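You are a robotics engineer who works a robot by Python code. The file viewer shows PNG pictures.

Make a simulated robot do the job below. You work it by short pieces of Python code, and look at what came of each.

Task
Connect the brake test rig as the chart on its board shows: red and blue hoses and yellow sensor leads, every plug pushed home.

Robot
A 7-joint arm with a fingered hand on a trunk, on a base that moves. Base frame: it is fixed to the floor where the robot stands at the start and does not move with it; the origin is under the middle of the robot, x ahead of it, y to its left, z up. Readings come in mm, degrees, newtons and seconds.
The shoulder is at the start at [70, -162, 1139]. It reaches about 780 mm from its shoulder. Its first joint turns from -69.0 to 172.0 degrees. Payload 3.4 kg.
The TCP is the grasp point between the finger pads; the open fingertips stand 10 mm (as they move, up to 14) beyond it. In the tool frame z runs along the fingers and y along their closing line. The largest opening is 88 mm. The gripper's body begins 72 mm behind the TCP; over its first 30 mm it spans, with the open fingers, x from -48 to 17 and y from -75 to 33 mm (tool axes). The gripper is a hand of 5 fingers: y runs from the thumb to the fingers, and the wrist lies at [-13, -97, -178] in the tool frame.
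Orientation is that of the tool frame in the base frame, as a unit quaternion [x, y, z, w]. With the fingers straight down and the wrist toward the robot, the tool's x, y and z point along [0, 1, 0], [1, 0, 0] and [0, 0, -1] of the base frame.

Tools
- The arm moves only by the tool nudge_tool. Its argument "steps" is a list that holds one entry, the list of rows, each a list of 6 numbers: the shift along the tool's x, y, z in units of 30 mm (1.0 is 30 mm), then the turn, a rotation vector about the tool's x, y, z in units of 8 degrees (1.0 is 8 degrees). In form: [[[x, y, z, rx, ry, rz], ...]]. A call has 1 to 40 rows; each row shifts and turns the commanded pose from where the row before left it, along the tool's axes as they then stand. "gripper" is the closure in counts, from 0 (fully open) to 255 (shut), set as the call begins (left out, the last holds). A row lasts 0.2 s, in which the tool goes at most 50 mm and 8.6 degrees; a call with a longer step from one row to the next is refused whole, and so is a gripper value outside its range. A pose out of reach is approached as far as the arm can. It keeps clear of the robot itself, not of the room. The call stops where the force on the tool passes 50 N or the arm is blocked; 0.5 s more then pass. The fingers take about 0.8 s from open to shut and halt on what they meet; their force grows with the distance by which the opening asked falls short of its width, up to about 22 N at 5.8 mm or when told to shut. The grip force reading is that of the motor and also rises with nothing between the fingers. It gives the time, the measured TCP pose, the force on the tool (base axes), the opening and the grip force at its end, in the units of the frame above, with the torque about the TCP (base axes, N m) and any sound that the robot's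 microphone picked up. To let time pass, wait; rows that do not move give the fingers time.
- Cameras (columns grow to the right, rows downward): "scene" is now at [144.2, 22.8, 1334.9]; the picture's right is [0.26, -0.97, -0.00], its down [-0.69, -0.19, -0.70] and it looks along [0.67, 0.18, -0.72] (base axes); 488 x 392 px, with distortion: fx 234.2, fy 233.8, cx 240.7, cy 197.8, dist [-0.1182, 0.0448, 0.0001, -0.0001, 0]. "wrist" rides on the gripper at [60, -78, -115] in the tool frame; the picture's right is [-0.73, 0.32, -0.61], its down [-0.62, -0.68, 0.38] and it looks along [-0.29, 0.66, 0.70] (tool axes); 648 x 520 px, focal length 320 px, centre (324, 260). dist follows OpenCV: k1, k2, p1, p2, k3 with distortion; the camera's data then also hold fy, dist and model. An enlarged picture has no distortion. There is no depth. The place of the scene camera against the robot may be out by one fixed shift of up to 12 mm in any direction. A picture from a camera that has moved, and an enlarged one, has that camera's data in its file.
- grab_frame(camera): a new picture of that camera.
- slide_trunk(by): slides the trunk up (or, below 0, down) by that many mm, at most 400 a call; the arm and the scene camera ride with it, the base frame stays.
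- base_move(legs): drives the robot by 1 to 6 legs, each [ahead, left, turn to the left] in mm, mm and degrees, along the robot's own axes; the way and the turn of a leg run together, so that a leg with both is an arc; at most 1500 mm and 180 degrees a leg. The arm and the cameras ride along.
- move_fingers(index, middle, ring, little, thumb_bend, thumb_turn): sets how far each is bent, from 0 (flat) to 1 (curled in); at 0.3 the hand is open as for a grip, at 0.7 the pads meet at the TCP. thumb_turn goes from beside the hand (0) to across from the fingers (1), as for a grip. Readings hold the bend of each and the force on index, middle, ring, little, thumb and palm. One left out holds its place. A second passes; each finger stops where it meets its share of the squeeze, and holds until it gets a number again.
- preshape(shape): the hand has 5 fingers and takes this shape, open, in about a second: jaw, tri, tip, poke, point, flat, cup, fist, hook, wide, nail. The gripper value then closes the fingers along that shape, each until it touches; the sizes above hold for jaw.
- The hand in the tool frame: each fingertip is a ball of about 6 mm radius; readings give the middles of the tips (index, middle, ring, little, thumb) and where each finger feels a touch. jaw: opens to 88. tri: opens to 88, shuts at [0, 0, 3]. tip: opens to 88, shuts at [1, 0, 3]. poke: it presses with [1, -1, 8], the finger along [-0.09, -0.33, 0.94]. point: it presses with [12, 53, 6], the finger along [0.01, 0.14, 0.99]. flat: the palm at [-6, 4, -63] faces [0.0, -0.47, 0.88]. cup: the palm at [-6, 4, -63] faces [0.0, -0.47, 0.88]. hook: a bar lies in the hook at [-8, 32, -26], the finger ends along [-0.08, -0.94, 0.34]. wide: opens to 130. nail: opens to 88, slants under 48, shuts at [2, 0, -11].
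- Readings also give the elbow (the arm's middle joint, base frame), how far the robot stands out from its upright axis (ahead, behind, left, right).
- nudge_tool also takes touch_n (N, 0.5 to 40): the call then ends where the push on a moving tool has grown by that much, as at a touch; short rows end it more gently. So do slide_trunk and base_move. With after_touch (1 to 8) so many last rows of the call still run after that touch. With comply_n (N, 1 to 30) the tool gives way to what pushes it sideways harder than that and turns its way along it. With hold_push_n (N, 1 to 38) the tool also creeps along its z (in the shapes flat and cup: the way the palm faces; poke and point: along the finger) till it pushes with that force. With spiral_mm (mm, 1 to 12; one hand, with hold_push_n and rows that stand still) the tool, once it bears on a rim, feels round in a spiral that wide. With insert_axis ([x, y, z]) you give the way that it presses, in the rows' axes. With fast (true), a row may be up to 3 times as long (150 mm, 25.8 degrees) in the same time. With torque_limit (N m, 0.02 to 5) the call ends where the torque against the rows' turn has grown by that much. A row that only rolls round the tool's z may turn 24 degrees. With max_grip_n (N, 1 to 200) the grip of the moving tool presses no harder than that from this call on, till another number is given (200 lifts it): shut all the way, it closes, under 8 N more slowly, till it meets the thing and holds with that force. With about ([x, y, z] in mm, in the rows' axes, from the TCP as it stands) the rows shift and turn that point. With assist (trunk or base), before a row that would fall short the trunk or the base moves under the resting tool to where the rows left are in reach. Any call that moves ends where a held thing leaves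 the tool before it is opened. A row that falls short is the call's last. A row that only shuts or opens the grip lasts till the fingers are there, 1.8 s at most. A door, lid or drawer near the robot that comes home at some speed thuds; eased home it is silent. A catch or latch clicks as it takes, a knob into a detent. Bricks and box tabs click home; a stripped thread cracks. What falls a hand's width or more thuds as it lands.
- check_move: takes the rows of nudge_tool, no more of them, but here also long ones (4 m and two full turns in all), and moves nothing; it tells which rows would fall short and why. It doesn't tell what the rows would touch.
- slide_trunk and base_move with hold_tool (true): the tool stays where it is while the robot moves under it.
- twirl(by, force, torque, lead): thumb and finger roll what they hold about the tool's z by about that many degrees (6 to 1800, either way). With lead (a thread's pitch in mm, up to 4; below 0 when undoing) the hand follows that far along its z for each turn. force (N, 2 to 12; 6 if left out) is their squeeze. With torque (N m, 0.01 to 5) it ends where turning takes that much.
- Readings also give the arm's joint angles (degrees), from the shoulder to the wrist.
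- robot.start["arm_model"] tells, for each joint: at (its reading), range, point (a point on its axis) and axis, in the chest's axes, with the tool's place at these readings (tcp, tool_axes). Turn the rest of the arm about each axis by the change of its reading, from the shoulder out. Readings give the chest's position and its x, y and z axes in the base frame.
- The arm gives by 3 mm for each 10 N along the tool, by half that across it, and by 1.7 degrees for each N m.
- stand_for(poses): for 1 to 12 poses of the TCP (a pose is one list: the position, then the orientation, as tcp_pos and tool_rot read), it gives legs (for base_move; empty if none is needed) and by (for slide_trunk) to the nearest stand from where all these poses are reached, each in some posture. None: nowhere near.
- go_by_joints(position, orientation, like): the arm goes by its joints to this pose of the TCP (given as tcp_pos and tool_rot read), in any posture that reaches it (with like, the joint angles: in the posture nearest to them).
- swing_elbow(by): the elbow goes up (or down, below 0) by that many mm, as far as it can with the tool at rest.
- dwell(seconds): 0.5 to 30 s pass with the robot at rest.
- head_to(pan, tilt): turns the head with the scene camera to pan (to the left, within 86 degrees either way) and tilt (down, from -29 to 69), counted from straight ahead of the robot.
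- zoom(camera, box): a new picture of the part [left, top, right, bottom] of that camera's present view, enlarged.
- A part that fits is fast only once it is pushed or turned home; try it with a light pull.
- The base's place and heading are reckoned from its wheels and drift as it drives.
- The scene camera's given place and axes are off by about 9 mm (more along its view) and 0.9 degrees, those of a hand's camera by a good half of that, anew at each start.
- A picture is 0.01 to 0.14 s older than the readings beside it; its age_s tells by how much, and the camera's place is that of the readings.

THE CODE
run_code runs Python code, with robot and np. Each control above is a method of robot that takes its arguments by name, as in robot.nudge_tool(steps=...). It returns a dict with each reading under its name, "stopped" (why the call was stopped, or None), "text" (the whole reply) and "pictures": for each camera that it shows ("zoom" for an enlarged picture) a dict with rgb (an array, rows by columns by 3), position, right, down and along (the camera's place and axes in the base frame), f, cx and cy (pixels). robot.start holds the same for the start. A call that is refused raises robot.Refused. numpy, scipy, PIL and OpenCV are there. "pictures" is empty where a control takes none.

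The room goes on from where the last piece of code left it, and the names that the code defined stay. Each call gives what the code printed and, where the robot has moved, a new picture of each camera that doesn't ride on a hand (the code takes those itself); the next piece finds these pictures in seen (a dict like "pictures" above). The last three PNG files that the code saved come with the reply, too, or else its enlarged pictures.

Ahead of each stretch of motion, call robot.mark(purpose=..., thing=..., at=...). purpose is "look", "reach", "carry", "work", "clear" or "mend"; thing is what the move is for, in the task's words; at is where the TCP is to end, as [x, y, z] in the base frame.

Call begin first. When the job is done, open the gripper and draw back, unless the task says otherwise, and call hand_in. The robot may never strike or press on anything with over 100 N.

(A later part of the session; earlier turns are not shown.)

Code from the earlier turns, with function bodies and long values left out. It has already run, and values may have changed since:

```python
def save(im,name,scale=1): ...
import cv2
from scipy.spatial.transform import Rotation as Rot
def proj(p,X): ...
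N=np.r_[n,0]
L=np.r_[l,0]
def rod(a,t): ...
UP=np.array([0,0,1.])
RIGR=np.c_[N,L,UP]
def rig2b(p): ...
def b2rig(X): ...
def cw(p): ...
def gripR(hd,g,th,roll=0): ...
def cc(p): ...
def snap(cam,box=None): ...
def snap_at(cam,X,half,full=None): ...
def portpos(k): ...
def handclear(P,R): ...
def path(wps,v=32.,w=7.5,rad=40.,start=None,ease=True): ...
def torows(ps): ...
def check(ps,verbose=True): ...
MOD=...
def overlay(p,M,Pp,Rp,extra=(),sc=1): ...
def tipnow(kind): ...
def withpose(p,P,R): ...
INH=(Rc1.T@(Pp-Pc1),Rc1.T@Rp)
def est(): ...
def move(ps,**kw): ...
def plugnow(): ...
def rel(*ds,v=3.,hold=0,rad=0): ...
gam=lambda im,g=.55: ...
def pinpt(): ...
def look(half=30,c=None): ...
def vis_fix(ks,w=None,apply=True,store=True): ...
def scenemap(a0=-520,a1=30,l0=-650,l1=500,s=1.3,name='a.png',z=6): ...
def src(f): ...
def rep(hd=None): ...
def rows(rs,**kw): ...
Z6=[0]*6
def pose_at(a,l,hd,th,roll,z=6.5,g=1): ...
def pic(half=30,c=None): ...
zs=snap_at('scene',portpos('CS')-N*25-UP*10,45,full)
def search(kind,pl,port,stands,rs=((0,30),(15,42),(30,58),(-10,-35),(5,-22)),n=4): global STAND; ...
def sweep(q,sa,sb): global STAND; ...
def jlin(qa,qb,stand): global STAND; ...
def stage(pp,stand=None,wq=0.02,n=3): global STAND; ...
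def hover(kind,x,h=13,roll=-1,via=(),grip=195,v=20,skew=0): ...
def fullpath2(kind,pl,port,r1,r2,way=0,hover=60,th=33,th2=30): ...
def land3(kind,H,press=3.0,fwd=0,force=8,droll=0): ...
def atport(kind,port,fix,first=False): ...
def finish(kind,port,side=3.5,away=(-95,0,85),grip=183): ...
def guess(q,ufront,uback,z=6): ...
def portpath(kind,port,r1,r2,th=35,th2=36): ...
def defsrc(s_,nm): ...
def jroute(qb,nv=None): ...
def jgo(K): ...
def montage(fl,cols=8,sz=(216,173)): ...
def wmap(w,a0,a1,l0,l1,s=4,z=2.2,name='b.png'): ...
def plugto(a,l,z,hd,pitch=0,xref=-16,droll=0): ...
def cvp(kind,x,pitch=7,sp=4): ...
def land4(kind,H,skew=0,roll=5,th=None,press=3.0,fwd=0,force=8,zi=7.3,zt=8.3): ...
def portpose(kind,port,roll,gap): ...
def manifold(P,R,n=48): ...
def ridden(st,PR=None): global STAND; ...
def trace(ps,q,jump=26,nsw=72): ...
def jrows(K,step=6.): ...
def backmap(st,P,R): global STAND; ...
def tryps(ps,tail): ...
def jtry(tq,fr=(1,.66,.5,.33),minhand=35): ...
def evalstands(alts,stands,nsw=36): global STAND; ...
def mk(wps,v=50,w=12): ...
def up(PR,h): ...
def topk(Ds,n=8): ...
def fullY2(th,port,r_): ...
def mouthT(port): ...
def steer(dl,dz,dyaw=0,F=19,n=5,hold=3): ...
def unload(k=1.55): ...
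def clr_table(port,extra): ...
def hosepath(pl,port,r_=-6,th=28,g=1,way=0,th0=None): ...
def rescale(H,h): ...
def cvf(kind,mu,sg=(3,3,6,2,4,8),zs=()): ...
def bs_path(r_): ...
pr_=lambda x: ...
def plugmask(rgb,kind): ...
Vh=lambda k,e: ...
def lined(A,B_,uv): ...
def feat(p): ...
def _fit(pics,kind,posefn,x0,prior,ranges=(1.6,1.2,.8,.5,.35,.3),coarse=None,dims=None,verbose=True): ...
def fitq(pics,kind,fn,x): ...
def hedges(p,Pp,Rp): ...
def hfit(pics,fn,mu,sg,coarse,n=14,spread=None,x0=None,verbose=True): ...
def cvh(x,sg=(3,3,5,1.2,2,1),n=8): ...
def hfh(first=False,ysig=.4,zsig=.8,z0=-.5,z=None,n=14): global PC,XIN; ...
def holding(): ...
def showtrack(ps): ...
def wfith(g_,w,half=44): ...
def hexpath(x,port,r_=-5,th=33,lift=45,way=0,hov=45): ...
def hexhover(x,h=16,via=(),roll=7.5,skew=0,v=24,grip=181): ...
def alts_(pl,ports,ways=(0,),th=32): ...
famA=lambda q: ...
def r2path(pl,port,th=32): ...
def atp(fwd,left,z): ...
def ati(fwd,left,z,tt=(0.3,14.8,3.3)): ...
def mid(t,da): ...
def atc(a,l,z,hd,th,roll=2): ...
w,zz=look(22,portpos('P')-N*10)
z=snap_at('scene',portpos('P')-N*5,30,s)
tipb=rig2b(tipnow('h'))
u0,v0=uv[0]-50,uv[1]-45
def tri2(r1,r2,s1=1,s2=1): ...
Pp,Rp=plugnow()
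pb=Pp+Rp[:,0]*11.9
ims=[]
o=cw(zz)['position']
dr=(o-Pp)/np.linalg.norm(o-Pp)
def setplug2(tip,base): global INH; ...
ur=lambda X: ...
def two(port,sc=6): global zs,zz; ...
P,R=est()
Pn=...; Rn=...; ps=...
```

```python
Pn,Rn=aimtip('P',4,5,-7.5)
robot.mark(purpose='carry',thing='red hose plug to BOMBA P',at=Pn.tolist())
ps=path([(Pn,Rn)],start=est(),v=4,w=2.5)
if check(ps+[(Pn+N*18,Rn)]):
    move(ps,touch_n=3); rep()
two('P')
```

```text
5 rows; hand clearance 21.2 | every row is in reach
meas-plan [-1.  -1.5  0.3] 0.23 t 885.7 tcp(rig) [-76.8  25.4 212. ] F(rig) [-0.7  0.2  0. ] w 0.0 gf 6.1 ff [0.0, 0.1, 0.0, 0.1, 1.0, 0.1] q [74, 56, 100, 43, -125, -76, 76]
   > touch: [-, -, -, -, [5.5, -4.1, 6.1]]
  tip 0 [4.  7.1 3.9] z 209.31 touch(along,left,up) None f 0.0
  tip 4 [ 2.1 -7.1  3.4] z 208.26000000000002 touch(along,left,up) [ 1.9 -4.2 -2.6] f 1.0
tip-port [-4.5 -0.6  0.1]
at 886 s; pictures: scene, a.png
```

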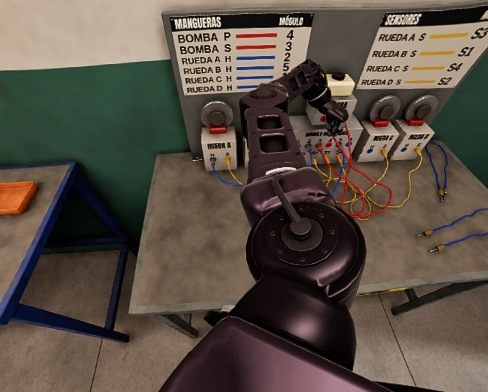

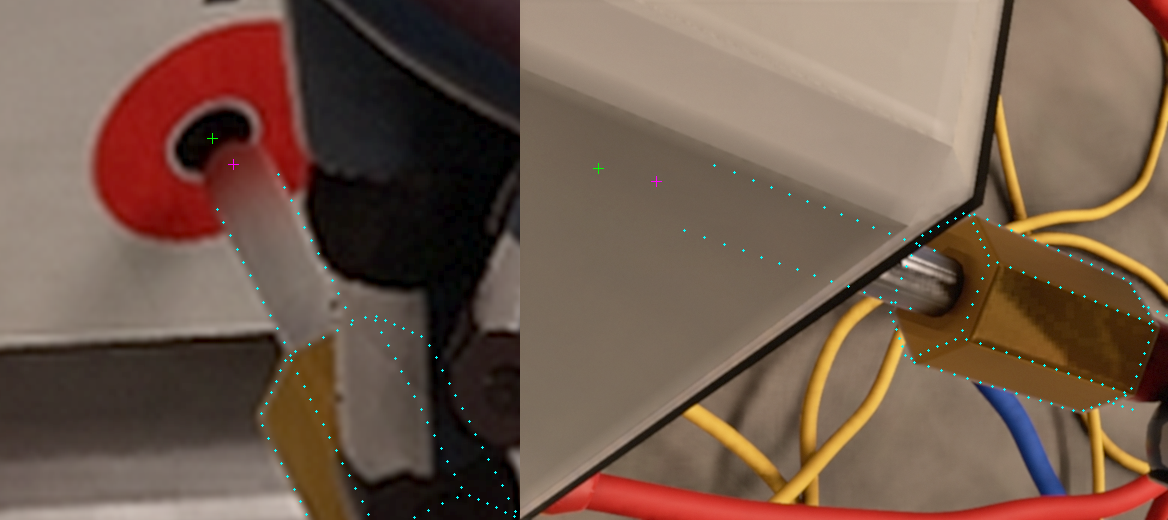

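```python
e=b2rig(portpos('P'))-tipnow('h'); Pp,Rp=plugnow(); eb=b2rig(portpos('P'))-b2rig(Pp-Rp[:,0]*29.5); print(e.round(1),eb.round(1))
ps=rel((2.5,.5,-.2),(7.5,.7,0),(10.5,eb[1]*.45,eb[2]*.4),v=1.6)
robot.mark(purpose='work',thing='red hose plug into BOMBA P',at=ps[-1][0].tolist())
if check(ps): move(ps,touch_n=2.5); rep()
two('P')
```

```text
[ 4.5  0.6 -0.1] [74.6  6.9  9.1]
9 rows; hand clearance 25.5 | every row is in reach
meas-plan [-1.8 -0.3  1.3] 0.15 t 888.4 tcp(rig) [-66.8  29.5 216. ] F(rig) [-0.  -0.5 -0.4] w 0.0 gf 6.5 ff [0.0, 0.1, 0.1, 0.0, 0.7, 0.0] q [74, 58, 100, 37, -125, -79, 79]
   > touch: [-, -, -, -, [6.1, -3.8, 6.0]]
  tip 0 [4.  7.1 3.9] z 213.49 touch(along,left,up) None f 0.0
  tip 4 [ 2.1 -7.1  3.4] z 212.44 touch(along,left,up) [ 2.4 -4.7 -2.5] f 0.7
tip-port [5.3 2.4 4.4]
at 889 s; pictures: scene, a.png
```

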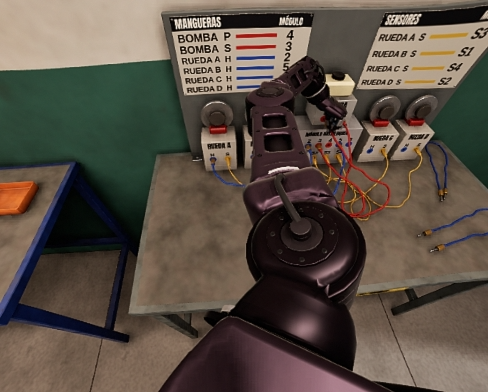

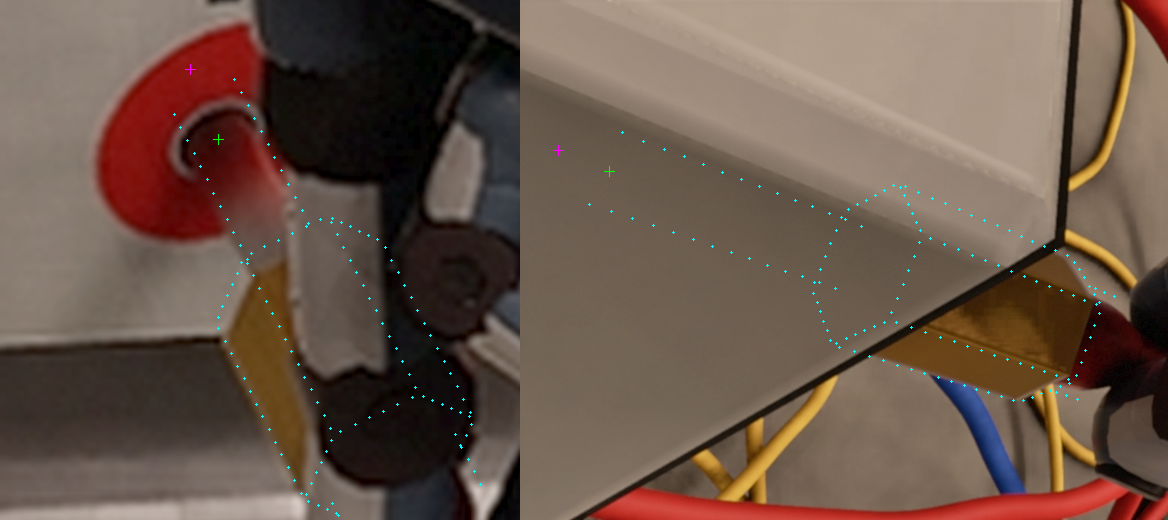

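```python
P,R=est(); c=pinpt(); print(b2rig(c)-b2rig(portpos('P')))
def about(c,d,dth=0,dyaw=0,R=None,P=None):
    if R is None: P,R=est()
    D=rod(UP,np.radians(dyaw))@rod(L,-np.radians(dth)); return c+RIGR@np.array(d,float)+D@(P-c),D@R
ps=path([about(c,(2.5,2.2,3.8),1.5,1.5),about(c,(7.5,2.6,4.8),3,3)],start=(P,R),v=1.6,w=1.5,rad=0,ease=False)
if check(ps): move(ps,touch_n=3); rep()
two('P')
```

```text
[-63.711  -1.91   -0.011]
7 rows; hand clearance 27.0 | every row is in reach
meas-plan [-0.9  0.8 -0.3] 0.5 t 890.5 tcp(rig) [-59.5  31.8 221. ] F(rig) [-1.5 -0.5 -1.3] w 0.0 gf 6.1 ff [0.0, 0.1, 0.0, 0.0, 0.6, 0.0] q [76, 55, 98, 43, -123, -74, 76]
   > touch: [-, -, -, -, [3.8, -4.0, 5.9]]
  tip 0 [1.3 6.5 3.9] z 218.0 touch(along,left,up) None f 0.0
  tip 4 [-1.  -7.6  3.9] z 216.60000000000002 touch(along,left,up) [ 3.4 -5.  -1.7] f 0.6
tip-port [11.5  8.8 12.4]
at 890 s; pictures: scene, a.png
```

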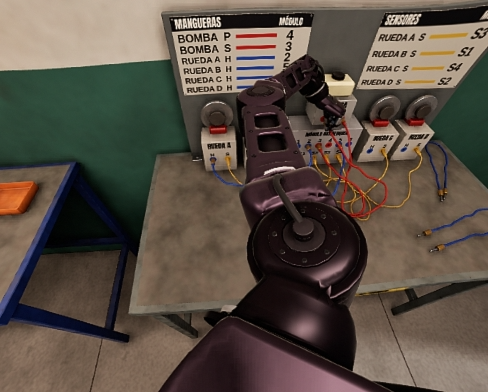

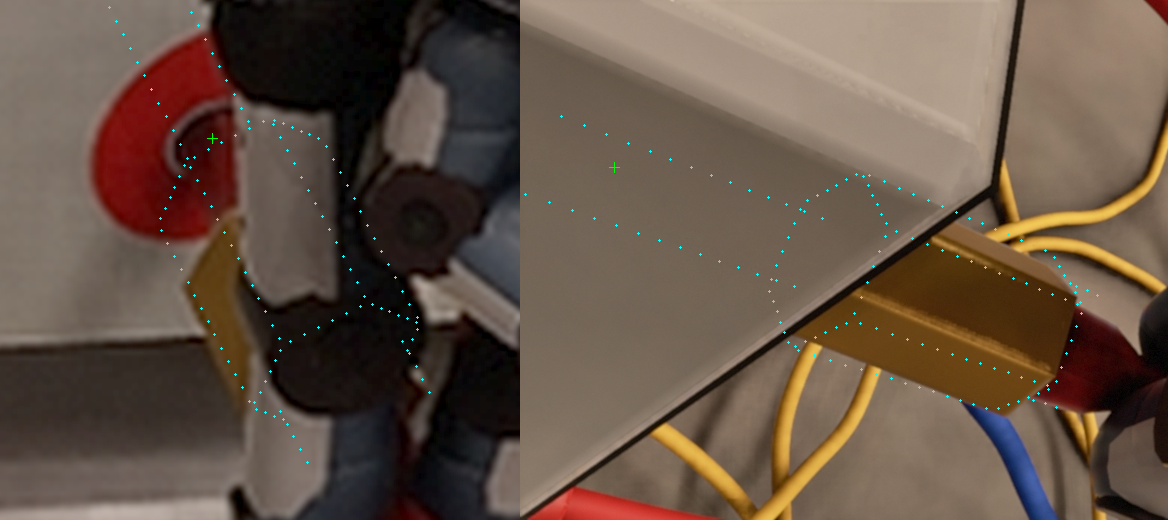

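```python
Rp=plugnow()[1]; rl=np.degrees(np.arctan2(Rp[:,1]@UP,Rp[:,1]@L)); print(rl)
xs,im=sockfit('P',[10,0,0,rl,0,0],n=10,half=30)
Pp,Rp=sockfn('P')(xs)
uv=proj(cc(zs),portpos('P'))[0].astype(int); u0,v0=uv[0]-35,uv[1]-22
a=gam(overlay(zs,MOD['h'],Pp,Rp,extra=[portpos('P')],sc=6)[v0*6:v0*6+520,u0*6:u0*6+520],.7)
save(np.hstack([a,im]),'a.png')
```

```text
29.91778132437926
   51.6 [ 9.   1.1 -3.4 41.9 -0.2 -0. ]
   51.6 [ 9.   1.1 -3.4 41.9 -0.2 -0. ]
   51.6 [ 9.   1.1 -3.4 41.9 -0.2 -0. ]
boot [-50.4  28.9 209.1] boot-pinch [ 9.  -3.7 -7.4]
at 890 s; pictures: a.png
```

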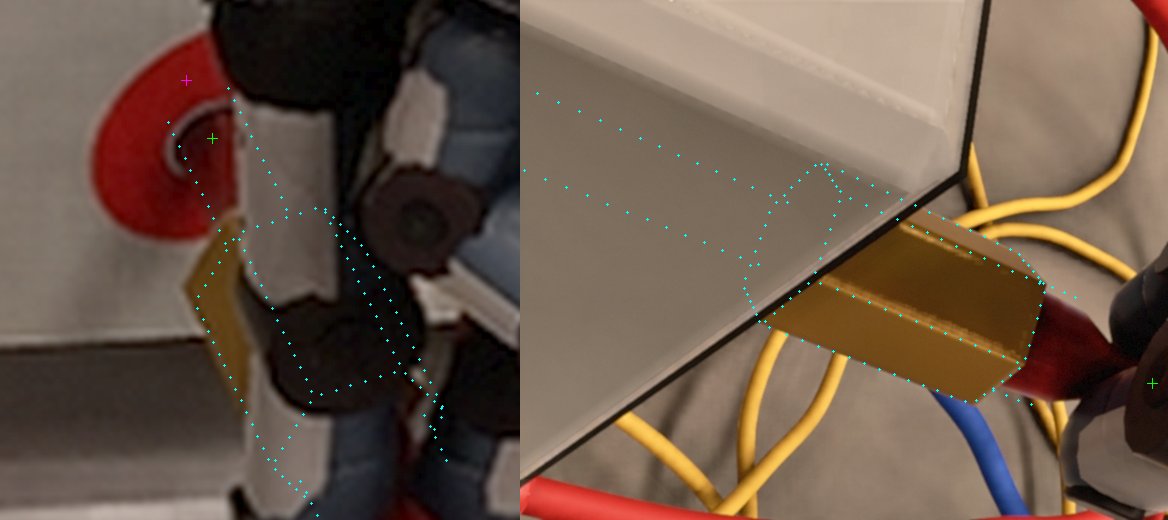

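```python
P,R=est(); c=pinpt()
ps=path([about(c,(1.5,-1.5,-2.2),1,1),about(c,(8,-1.8,-2.4),3,2)],start=(P,R),v=1.6,w=1.5,rad=0,ease=False)
if check(ps): move(ps,touch_n=5); rep()
xs0=xs.copy(); xs0[0]=12
xs,im=sockfit('P',xs0,n=10,half=30)
save(im,'a.png')
```

```text
6 rows; hand clearance 23.5 | every row is in reach
meas-plan [-2.5  0.6  0.3] 0.54 t 892.2 tcp(rig) [-54.4  30.7 218.4] F(rig) [-4.2  0.5  1.3] w 0.0 gf 5.5 ff [0.0, 0.0, 0.0, 0.1, 0.7, 0.0] q [76, 54, 99, 47, -121, -69, 73]
   > touch: [-, -, -, -, [3.9, -3.8, 5.5]]
  tip 0 [2.5 7.3 4.5] z 215.27 touch(along,left,up) None f 0.0
  tip 4 [-0.2 -8.1  4.5] z 213.95000000000002 touch(along,left,up) [ 2.8 -5.3 -0.5] f 0.7
   35.3 [10.3  1.  -2.9 48.2  0.  -0.1]
   35.2 [10.3  1.  -2.9 48.2  0.  -0.1]
   35.2 [10.3  1.  -2.8 48.2  0.  -0.1]
boot [-49.1  29.2 209.6] boot-pinch [ 3.6 -1.7 -4.2]
at 892 s; pictures: scene, a.png
```

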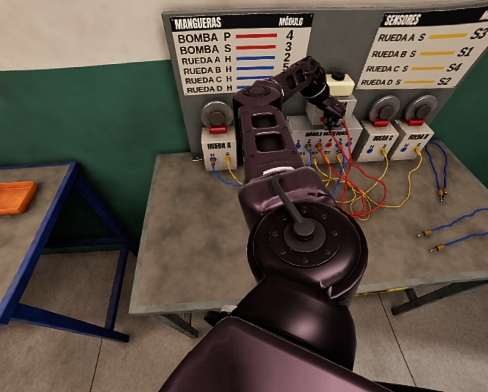

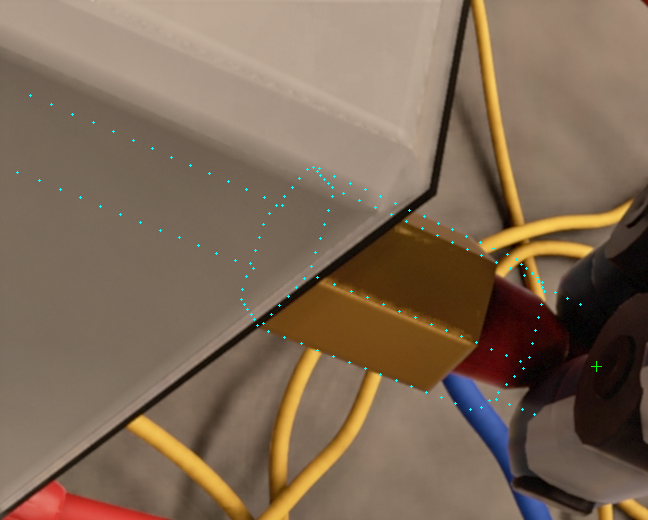

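```python
xs,im=sockfit('P',[14.5,1,-3,48,0,0],n=6,half=30,sg=(2,6,6,30,.5,.5),spread=(.5,2,2,5,.3,.3))
TH,BACK=32,18
P,R=est(); th=np.degrees(np.arctan2(R[:,2]@N,-R[:,2]@UP)); yw=np.degrees(np.arctan2(R[:,1]@N,-R[:,1]@L)); ro=np.degrees(np.arctan2(-(R[:,1]@UP),-(R[:,1]@L))); print(th,yw,ro)
dth,dyaw=33-th,-5-yw
Pp,Rp=sockfn('P')(xs); B=Pp-Rp[:,0]*18.6
Rn=rod(UP,np.radians(dyaw))@rod(L,-np.radians(dth))@R; Pn=B-UP*.6-Rn@np.array([0.2,-1.,2.8])
print('roll',np.degrees(np.arctan2(-(Rn[:,1]@UP),-(Rn[:,1]@L))),'yaw',np.degrees(np.arctan2(Rn[:,1]@N,-Rn[:,1]@L)),b2rig(Pn))
check([(P,R),(P,R)]+path([(Pn,Rn)],start=(P,R),v=3.5,w=4)[1:]+[(Pn+N*18,Rn)])
save(im,'a.png')
```

```text
41.8 [15.9  1.5 -3.9 47.8  0.1 -0. ]
   41.8 [15.9  1.5 -3.9 47.8  0.1 -0. ]
   41.8 [15.9  1.5 -3.9 47.8  0.1 -0. ]
boot [-43.5  28.9 209.2] boot-pinch [ 9.2 -2.  -4.6]
0.41147066002742616 -15.326732219915247 -4.793928213310797
roll 4.259162309735603 yaw -5.107627526844123 [-45.864  27.913 210.697]
13 rows; hand clearance 16.2 | every row is in reach
at 892 s; pictures: scene, a.png
```

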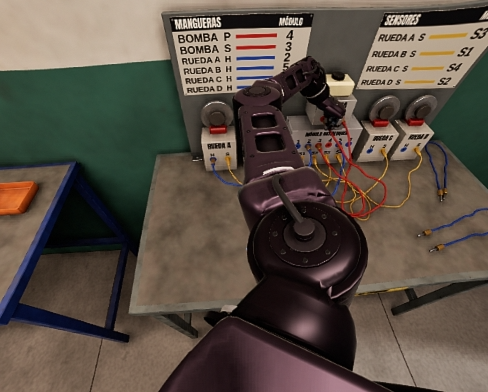

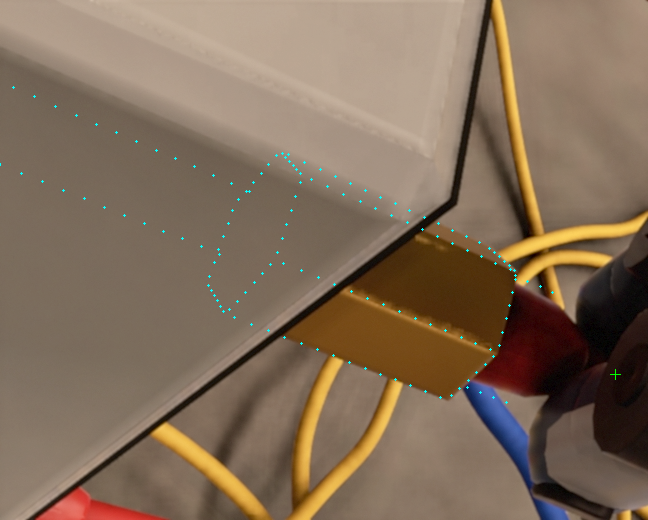

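```python
robot.mark(purpose='reach',thing='boot of the red plug in BOMBA P',at=Pn.tolist())
if regrip('P',dth=dth,dyaw=dyaw+2,below=.6,droll=-4,grip=197):
    w=withpose(snap('wrist'),*est()); vis_fix(['4','1','6'],w,store=False)
    xs,im=sockfit('P',xs,n=8); onaxis('P',0); save(np.hstack([gam(w['rgb'],.8),im]),'a.png')
```

```text
13 rows; hand clearance 17.7 | every row is in reach
meas-plan [ 0.5 -0.1  0.7] 0.33 t 896.8 tcp(rig) [-46.1  28.  211.7] F(rig) [-0.9  0.4 -0.7] w 20.4 gf 0.0 ff [0.0, 0.1, 0.0, 0.1, 0.0, 0.0] q [93, 45, 110, 86, -72, -22, 21]
  no hole
   61.0 [16.4  1.5 -1.6 47.  -0.5  0. ]
   60.9 [16.4  1.5 -1.6 47.  -0.5  0. ]
   60.9 [16.4  1.5 -1.6 47.  -0.5  0. ]
boot [-43.1  28.4 211. ] boot-pinch [ 0.9 -0.3  2.5]
pinch [-44.   28.1 208.5] off axis [-1.9 -3.7] theta 33.9 yaw -5.4
at 897 s; pictures: scene, a.png
```

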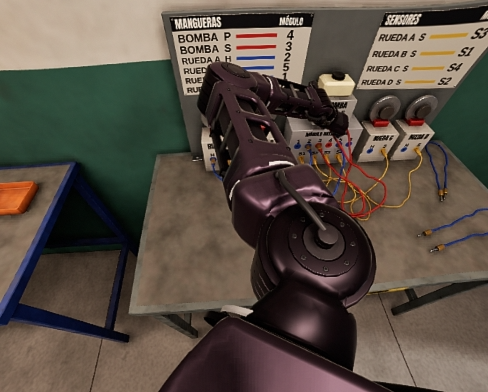

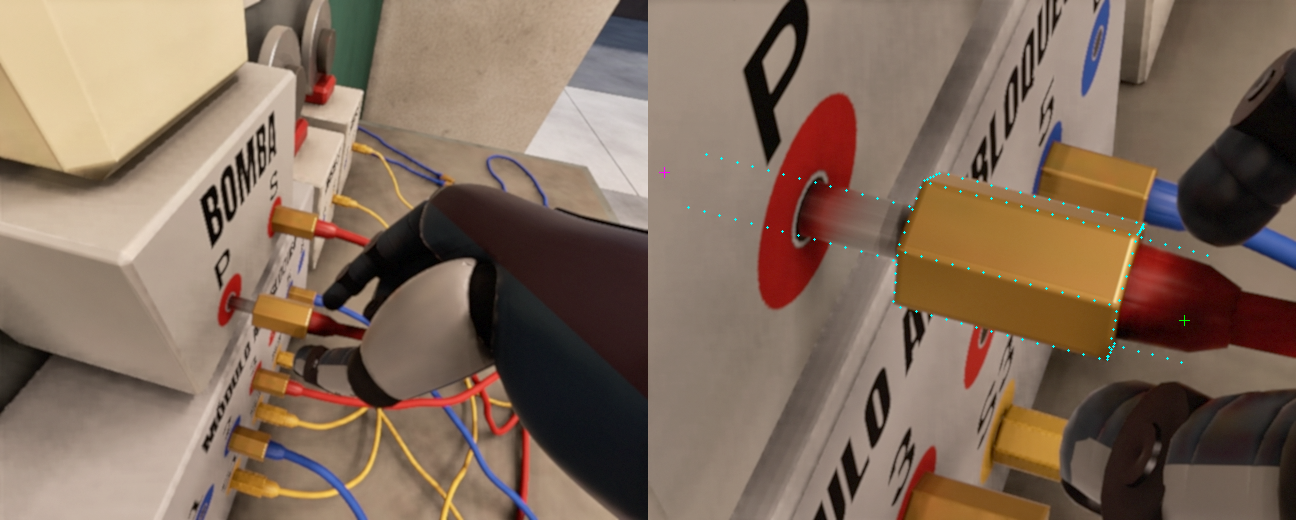

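```python
move(rel((0.2,-.2,1.6),v=2))
rows([Z6]*4,gripper=255,max_grip_n=14); rep()
sockchk('P',[])
print(mouthT('P'))
```

```text
meas-plan [ 2.6 -0.7 -0.2] 0.05 t 898.2 tcp(rig) [-42.1  27.3 212.6] F(rig) [-0.2  0.8 -0.2] w 20.4 gf 0.1 ff [0.1, 0.0, 0.0, 0.1, 0.1, 0.0] q [94, 45, 111, 86, -72, -21, 21]
t 900.3 tcp(rig) [-42.4  27.  212.1] F(rig) [-0.9  1.1 -0.5] w 5.6 gf 8.1 ff [7.3, 0.1, 0.0, 0.0, 6.9, 0.0] q [94, 45, 111, 86, -72, -21, 21]
   mean F(rig) [-0.8  0.2 -0.1]
   > touch: [[1.6, 1.7, 1.6], -, -, -, [0.8, -7.6, 0.9]]
  tip 0 [0.7 4.6 3.5] z 210.52 touch(along,left,up) [-0.   2.9  2.1] f 7.3
  tip 4 [ -1.4 -10.4   1.8] z 210.96 touch(along,left,up) [ 1.  -2.9  1.9] f 6.9
  no hole
   56.0 [17.7  1.8 -1.4 46.8 -1.2  0.2]
   56.0 [17.7  1.7 -1.4 46.8 -1.2  0.2]
   56.0 [17.7  1.7 -1.4 46.8 -1.2  0.2]
boot [-41.8  27.5 211.4] boot-pinch [-0.2 -2.   1.4]
pinch [-41.6  29.  209.9] off axis [-1.  -2.2] theta 33.9 yaw -5.4
(array([ 26., -20., -22.]), array([ 26., -18., -10.]), array([-0.771,  0.215, -0.06 ]))
at 900 s; pictures: scene, a.png
```

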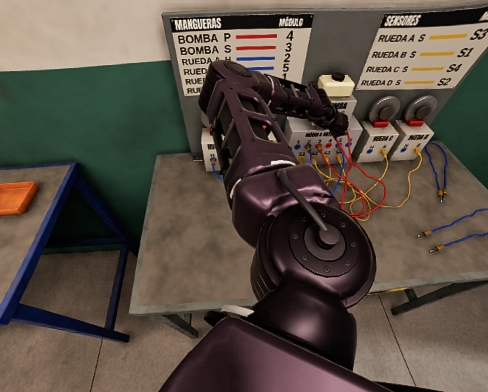

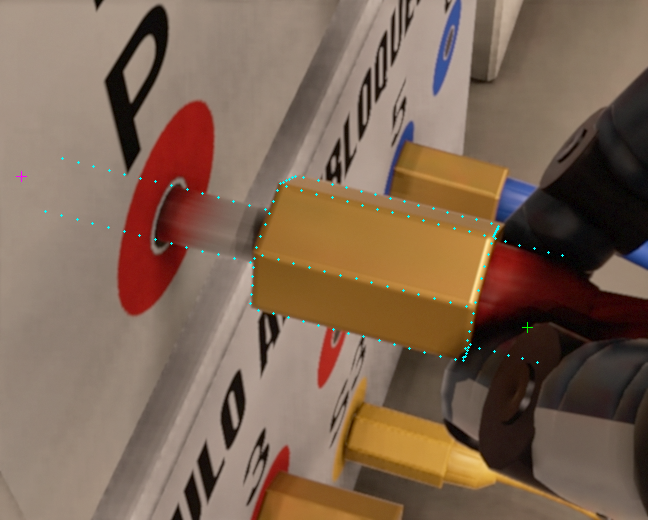

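```python
robot.mark(purpose='work',thing='push the red hose plug home in BOMBA P',at=(portpos('P')-N*30).tolist())
h=home('P',it=4,dl0=1.2)
save(pic(30,portpos('P')-N*12),'a.png')
```

```text
steer 1.5 -0.2
t 902.1 tcp(rig) [-40.6  27.2 212.9] F(rig) [-14.3   0.1   0.2] w 3.1 gf 14.2 ff [17.5, 0.1, 0.0, 0.1, 12.7, 0.0] q [94, 46, 112, 83, -78, -19, 26]
   mean F(rig) [-13.6   0.6  -0.1]
   > touch: [[3.0, 2.4, 3.3], -, -, -, [-0.8, -8.1, -0.1]]
  tip 0 [0.7 4.6 3.5] z 211.12 touch(along,left,up) [2.  2.  1.5] f 17.5
  tip 4 [ -2.2 -10.3   1.4] z 211.45000000000002 touch(along,left,up) [ 0.1 -2.2  2. ] f 12.7
steer 0.5 0.2
t 904.1 tcp(rig) [-38.5  28.1 211.1] F(rig) [-14.1   1.9  -0.4] w 2.6 gf 14.3 ff [16.7, 0.1, 0.0, 0.0, 13.7, 0.1] q [94, 46, 112, 83, -79, -19, 26]
   mean F(rig) [-14.5   0.7  -0.1]
   > touch: [[3.2, 3.0, 3.4], -, -, -, [0.2, -6.9, 0.2]]
  tip 0 [0.7 4.6 3.5] z 209.91000000000003 touch(along,left,up) [2.2 1.4 1.5] f 16.7
  tip 4 [-1.7 -8.8  1.7] z 210.26000000000002 touch(along,left,up) [ 0.6 -2.   2.3] f 13.7
steer 0.7 0.4
t 905.9 tcp(rig) [-38.2  28.5 211.1] F(rig) [-16.7   1.1  -1.1] w 2.6 gf 14.1 ff [18.3, 0.0, 0.0, 0.0, 15.2, 0.1] q [94, 46, 112, 83, -80, -19, 27]
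   mean F(rig) [-15.1   0.5  -0.2]
   > touch: [[2.6, 3.3, 2.7], -, -, -, [-0.3, -5.0, 1.6]]
  tip 0 [0.7 4.6 3.5] z 210.11 touch(along,left,up) [1.3 1.2 1.7] f 18.3
  tip 4 [-1.  -9.2  1.6] z 210.94 touch(along,left,up) [ 0.2 -4.2  0.3] f 15.2
steer 0.8 0.2
t 907.8 tcp(rig) [-36.6  28.6 211.6] F(rig) [-13.6  -0.7   0.2] w 2.3 gf 13.5 ff [15.9, 0.0, 0.0, 0.1, 14.4, 0.0] q [95, 46, 112, 83, -80, -19, 28]
   mean F(rig) [-13.9  -0.2  -1.1]
   > touch: [[2.5, 3.1, 3.5], -, -, -, [0.8, -7.2, 0.8]]
  tip 0 [0.7 4.6 3.5] z 209.55 touch(along,left,up) [1.6 1.3 1. ] f 15.9
  tip 4 [-1.  -9.2  1.6] z 210.41000000000003 touch(along,left,up) [ 0.9 -2.1  1.6] f 14.4
False (array([ -0.,   4., -51.]), array([ -2.,  32., -40.]), array([-13.851,  -0.152,  -1.07 ]))
at 908 s; pictures: scene, a.png
```

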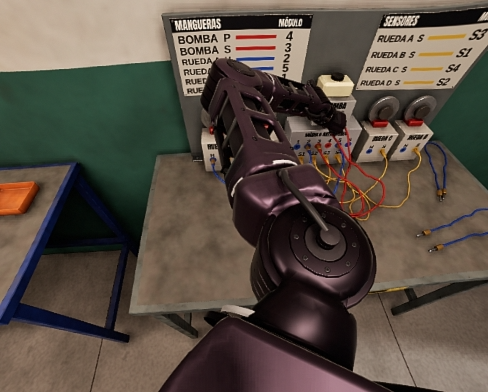

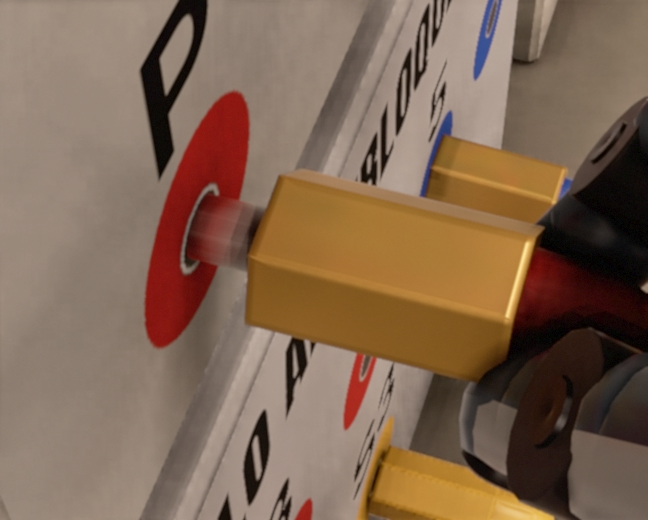

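```python
h=home('P',F=16.5,it=3,dl0=.4)
save(pic(30,portpos('P')-N*12),'a.png')
```

```text
steer 1.0 0.0
t 909.6 tcp(rig) [-31.6  29.1 211.3] F(rig) [-13.3  -0.9  -2.9] w 2.2 gf 13.7 ff [17.1, 0.0, 0.0, 0.1, 14.7, 0.0] q [94, 46, 112, 81, -83, -19, 31]
   mean F(rig) [-12.9  -0.8  -1.5]
   > touch: [[1.7, 4.7, 2.4], -, -, -, [1.8, -5.7, 0.6]]
  tip 0 [0.7 4.6 3.5] z 209.52 touch(along,left,up) [ 0.2 -0.1  1.5] f 17.1
  tip 4 [-0.1 -9.   1.8] z 210.71 touch(along,left,up) [ 0.6 -3.4  2. ] f 14.7
steer -0.1 -0.4
t 911.4 tcp(rig) [-29.2  30.2 211. ] F(rig) [-16.5  -0.7  -2.5] w 2.2 gf 14.0 ff [18.3, 0.0, 0.0, 0.1, 14.9, 0.1] q [94, 46, 112, 80, -86, -19, 34]
   mean F(rig) [-13.9  -0.3  -0.8]
   > touch: [[2.3, 3.7, 2.2], -, -, -, [2.2, -5.5, 1.6]]
   > heard: snap
  tip 0 [0.7 4.6 3.5] z 209.02 touch(along,left,up) [0.7 0.8 2. ] f 18.3
  tip 4 [-0.1 -9.   1.8] z 210.21 touch(along,left,up) [ 1.4 -3.7  1.4] f 14.9
True (array([-14.,  19.,  20.]), array([-14.,  25.,  10.]), array([-13.902,  -0.335,  -0.82 ]))
at 911 s; pictures: scene, a.png
```

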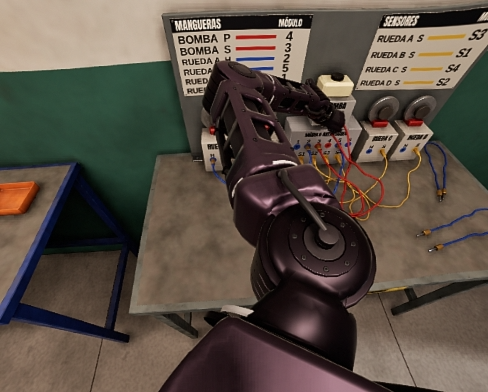

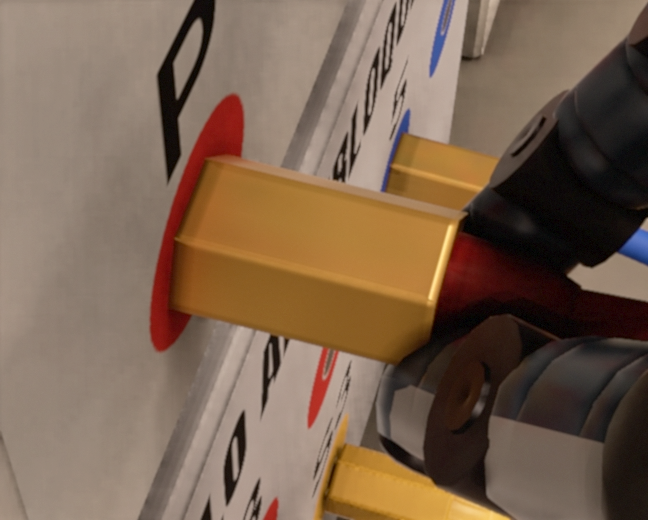

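```python
ok=finish('h','P',side=2.5,away=(-130,60,50),grip=186); print(ok)
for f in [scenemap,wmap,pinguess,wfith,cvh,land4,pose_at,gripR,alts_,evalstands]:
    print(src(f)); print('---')
```

```text
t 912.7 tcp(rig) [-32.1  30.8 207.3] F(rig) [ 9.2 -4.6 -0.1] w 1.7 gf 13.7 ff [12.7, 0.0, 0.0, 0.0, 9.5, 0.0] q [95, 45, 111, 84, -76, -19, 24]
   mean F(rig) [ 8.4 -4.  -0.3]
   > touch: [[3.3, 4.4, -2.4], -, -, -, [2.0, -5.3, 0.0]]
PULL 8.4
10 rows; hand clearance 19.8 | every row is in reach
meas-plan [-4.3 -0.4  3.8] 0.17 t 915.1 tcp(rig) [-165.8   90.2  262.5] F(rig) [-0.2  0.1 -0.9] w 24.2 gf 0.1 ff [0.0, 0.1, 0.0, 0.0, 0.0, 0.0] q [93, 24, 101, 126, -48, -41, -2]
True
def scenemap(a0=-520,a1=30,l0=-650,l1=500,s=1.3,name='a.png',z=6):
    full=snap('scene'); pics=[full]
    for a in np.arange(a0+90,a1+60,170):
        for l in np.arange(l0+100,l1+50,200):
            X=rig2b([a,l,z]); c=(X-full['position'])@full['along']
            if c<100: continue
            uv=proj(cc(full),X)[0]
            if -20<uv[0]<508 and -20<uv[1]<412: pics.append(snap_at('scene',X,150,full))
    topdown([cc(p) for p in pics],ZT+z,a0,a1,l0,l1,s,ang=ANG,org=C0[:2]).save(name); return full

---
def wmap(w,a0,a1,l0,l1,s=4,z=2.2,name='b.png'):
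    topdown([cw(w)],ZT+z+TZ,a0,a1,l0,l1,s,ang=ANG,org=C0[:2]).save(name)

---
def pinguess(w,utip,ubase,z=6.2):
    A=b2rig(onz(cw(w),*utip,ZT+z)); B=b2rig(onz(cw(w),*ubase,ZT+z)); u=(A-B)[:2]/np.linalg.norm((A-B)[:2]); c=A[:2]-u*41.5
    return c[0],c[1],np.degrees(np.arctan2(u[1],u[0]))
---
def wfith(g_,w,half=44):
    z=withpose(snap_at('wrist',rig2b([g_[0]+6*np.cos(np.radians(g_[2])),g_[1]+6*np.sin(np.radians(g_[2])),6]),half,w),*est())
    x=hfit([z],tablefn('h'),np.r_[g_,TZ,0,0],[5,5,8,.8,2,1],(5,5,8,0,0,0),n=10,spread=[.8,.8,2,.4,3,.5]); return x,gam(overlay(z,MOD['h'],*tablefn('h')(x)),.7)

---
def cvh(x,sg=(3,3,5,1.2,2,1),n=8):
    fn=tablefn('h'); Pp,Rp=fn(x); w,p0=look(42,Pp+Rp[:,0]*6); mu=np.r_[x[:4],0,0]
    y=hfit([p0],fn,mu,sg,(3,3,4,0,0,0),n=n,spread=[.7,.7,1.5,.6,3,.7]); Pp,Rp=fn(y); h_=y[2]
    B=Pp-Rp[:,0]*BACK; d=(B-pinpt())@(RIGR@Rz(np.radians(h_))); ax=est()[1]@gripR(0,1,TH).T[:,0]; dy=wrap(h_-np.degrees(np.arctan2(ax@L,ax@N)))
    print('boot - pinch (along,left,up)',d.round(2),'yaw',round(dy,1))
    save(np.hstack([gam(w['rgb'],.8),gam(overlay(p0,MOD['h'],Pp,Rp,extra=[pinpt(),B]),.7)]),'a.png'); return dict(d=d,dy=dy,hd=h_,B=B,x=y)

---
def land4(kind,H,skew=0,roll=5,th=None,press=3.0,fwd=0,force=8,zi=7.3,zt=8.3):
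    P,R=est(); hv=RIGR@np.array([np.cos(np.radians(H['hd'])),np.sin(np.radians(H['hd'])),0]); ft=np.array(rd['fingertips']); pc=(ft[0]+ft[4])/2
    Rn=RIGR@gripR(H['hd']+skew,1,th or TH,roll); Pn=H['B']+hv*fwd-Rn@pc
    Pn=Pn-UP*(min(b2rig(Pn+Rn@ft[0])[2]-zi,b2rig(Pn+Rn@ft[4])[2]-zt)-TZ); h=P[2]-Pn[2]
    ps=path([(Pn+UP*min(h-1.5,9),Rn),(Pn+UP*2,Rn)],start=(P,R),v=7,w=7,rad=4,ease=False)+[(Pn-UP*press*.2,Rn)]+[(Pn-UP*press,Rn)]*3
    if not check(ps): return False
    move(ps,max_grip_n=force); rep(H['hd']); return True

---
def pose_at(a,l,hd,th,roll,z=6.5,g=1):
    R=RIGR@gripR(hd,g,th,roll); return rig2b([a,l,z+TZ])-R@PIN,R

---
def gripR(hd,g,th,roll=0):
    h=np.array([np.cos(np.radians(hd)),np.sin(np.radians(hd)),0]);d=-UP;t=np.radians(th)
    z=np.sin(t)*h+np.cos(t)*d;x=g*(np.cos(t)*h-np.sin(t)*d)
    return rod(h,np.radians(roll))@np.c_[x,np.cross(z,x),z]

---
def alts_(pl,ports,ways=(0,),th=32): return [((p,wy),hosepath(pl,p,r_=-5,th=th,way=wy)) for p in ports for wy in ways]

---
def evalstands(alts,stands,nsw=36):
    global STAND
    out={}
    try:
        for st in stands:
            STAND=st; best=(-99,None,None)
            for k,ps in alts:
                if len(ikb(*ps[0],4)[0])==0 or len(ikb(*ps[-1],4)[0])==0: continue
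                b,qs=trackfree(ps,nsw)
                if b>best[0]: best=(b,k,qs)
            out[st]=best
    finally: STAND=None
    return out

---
at 915 s; pictures: scene, a.png
```

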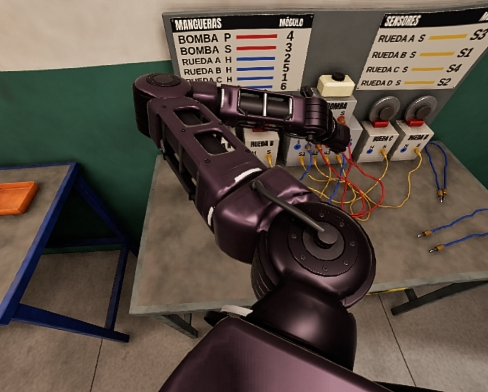

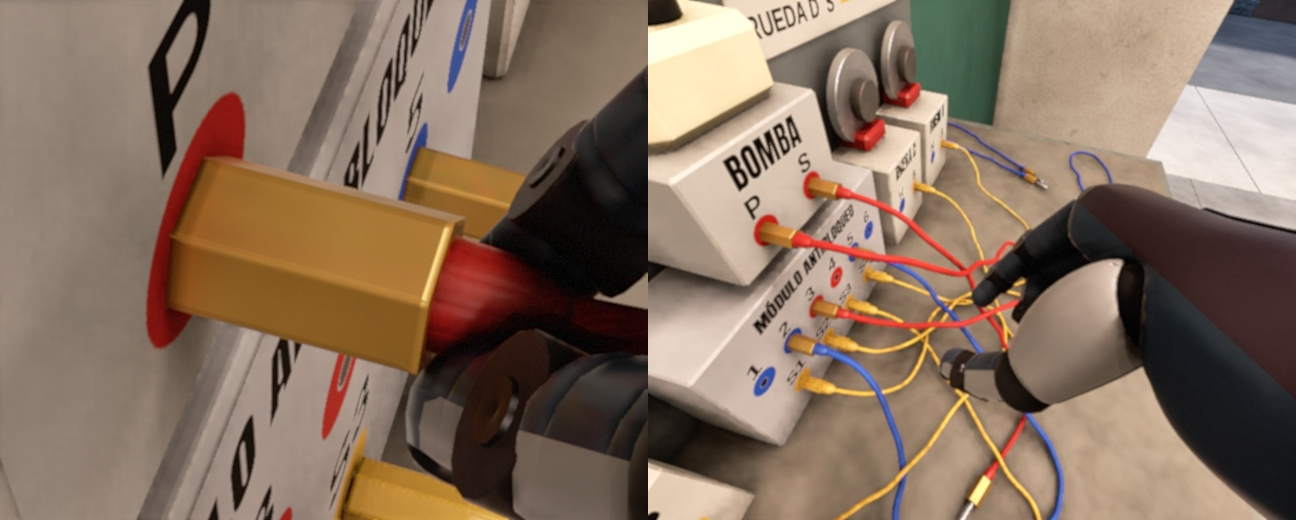

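```python
w=withpose(snap('wrist'),*est())
z=withpose(snap('wrist',[220,330,460,520]),*est())
save(gam(z['rgb'],.75),'a.png')
scenemap(-420,20,-260,420,s=1.6,name='b.png')
wmap(w,-380,-60,-150,250,s=2.5,name='c.png')
```

```text
at 915 s; pictures: a.png, b.png, c.png
```

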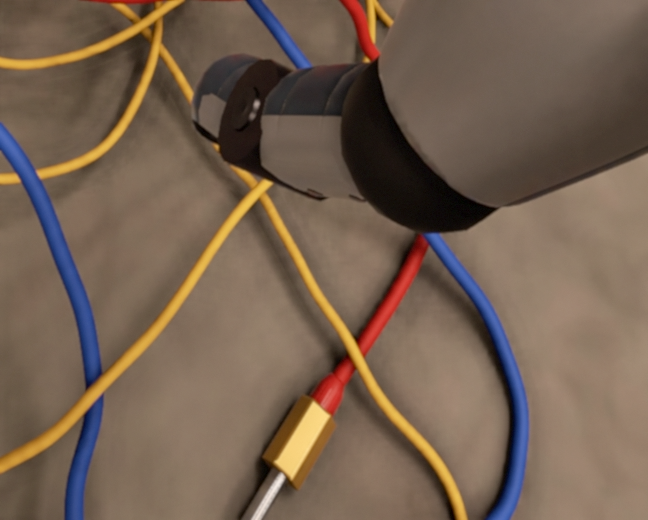

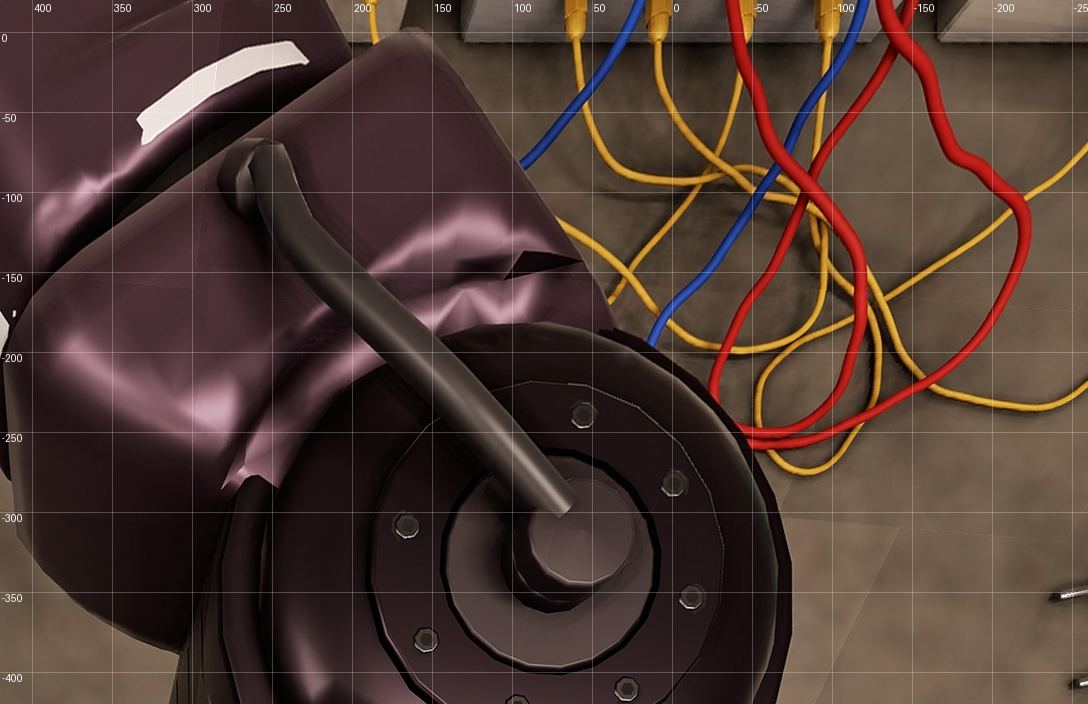

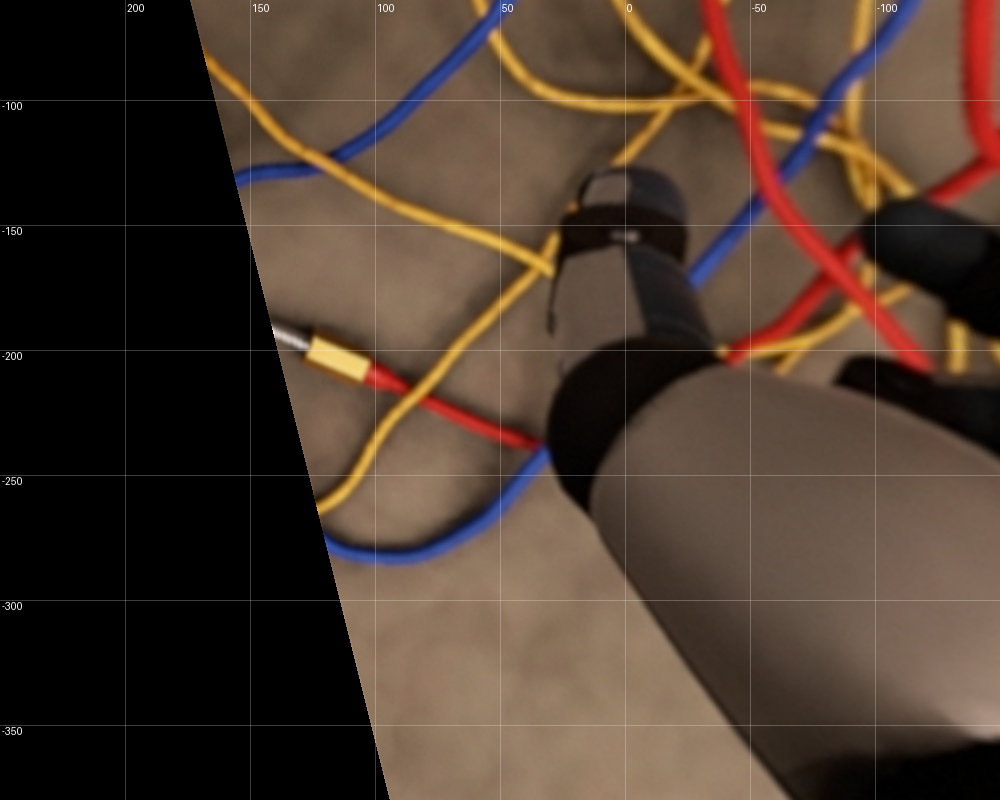

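```python
s=snap('scene')
z=snap('scene',[300,120,420,236])
save(cv2.resize(gam(z['rgb'],.8),None,fx=2,fy=2,interpolation=cv2.INTER_CUBIC),'a.png')
z=snap('wrist',[130,160,410,385])
save(cv2.resize(gam(z['rgb'],.8),None,fx=1.5,fy=1.5,interpolation=cv2.INTER_CUBIC),'b.png')
```

```text
at 915 s; pictures: a.png, b.png
```

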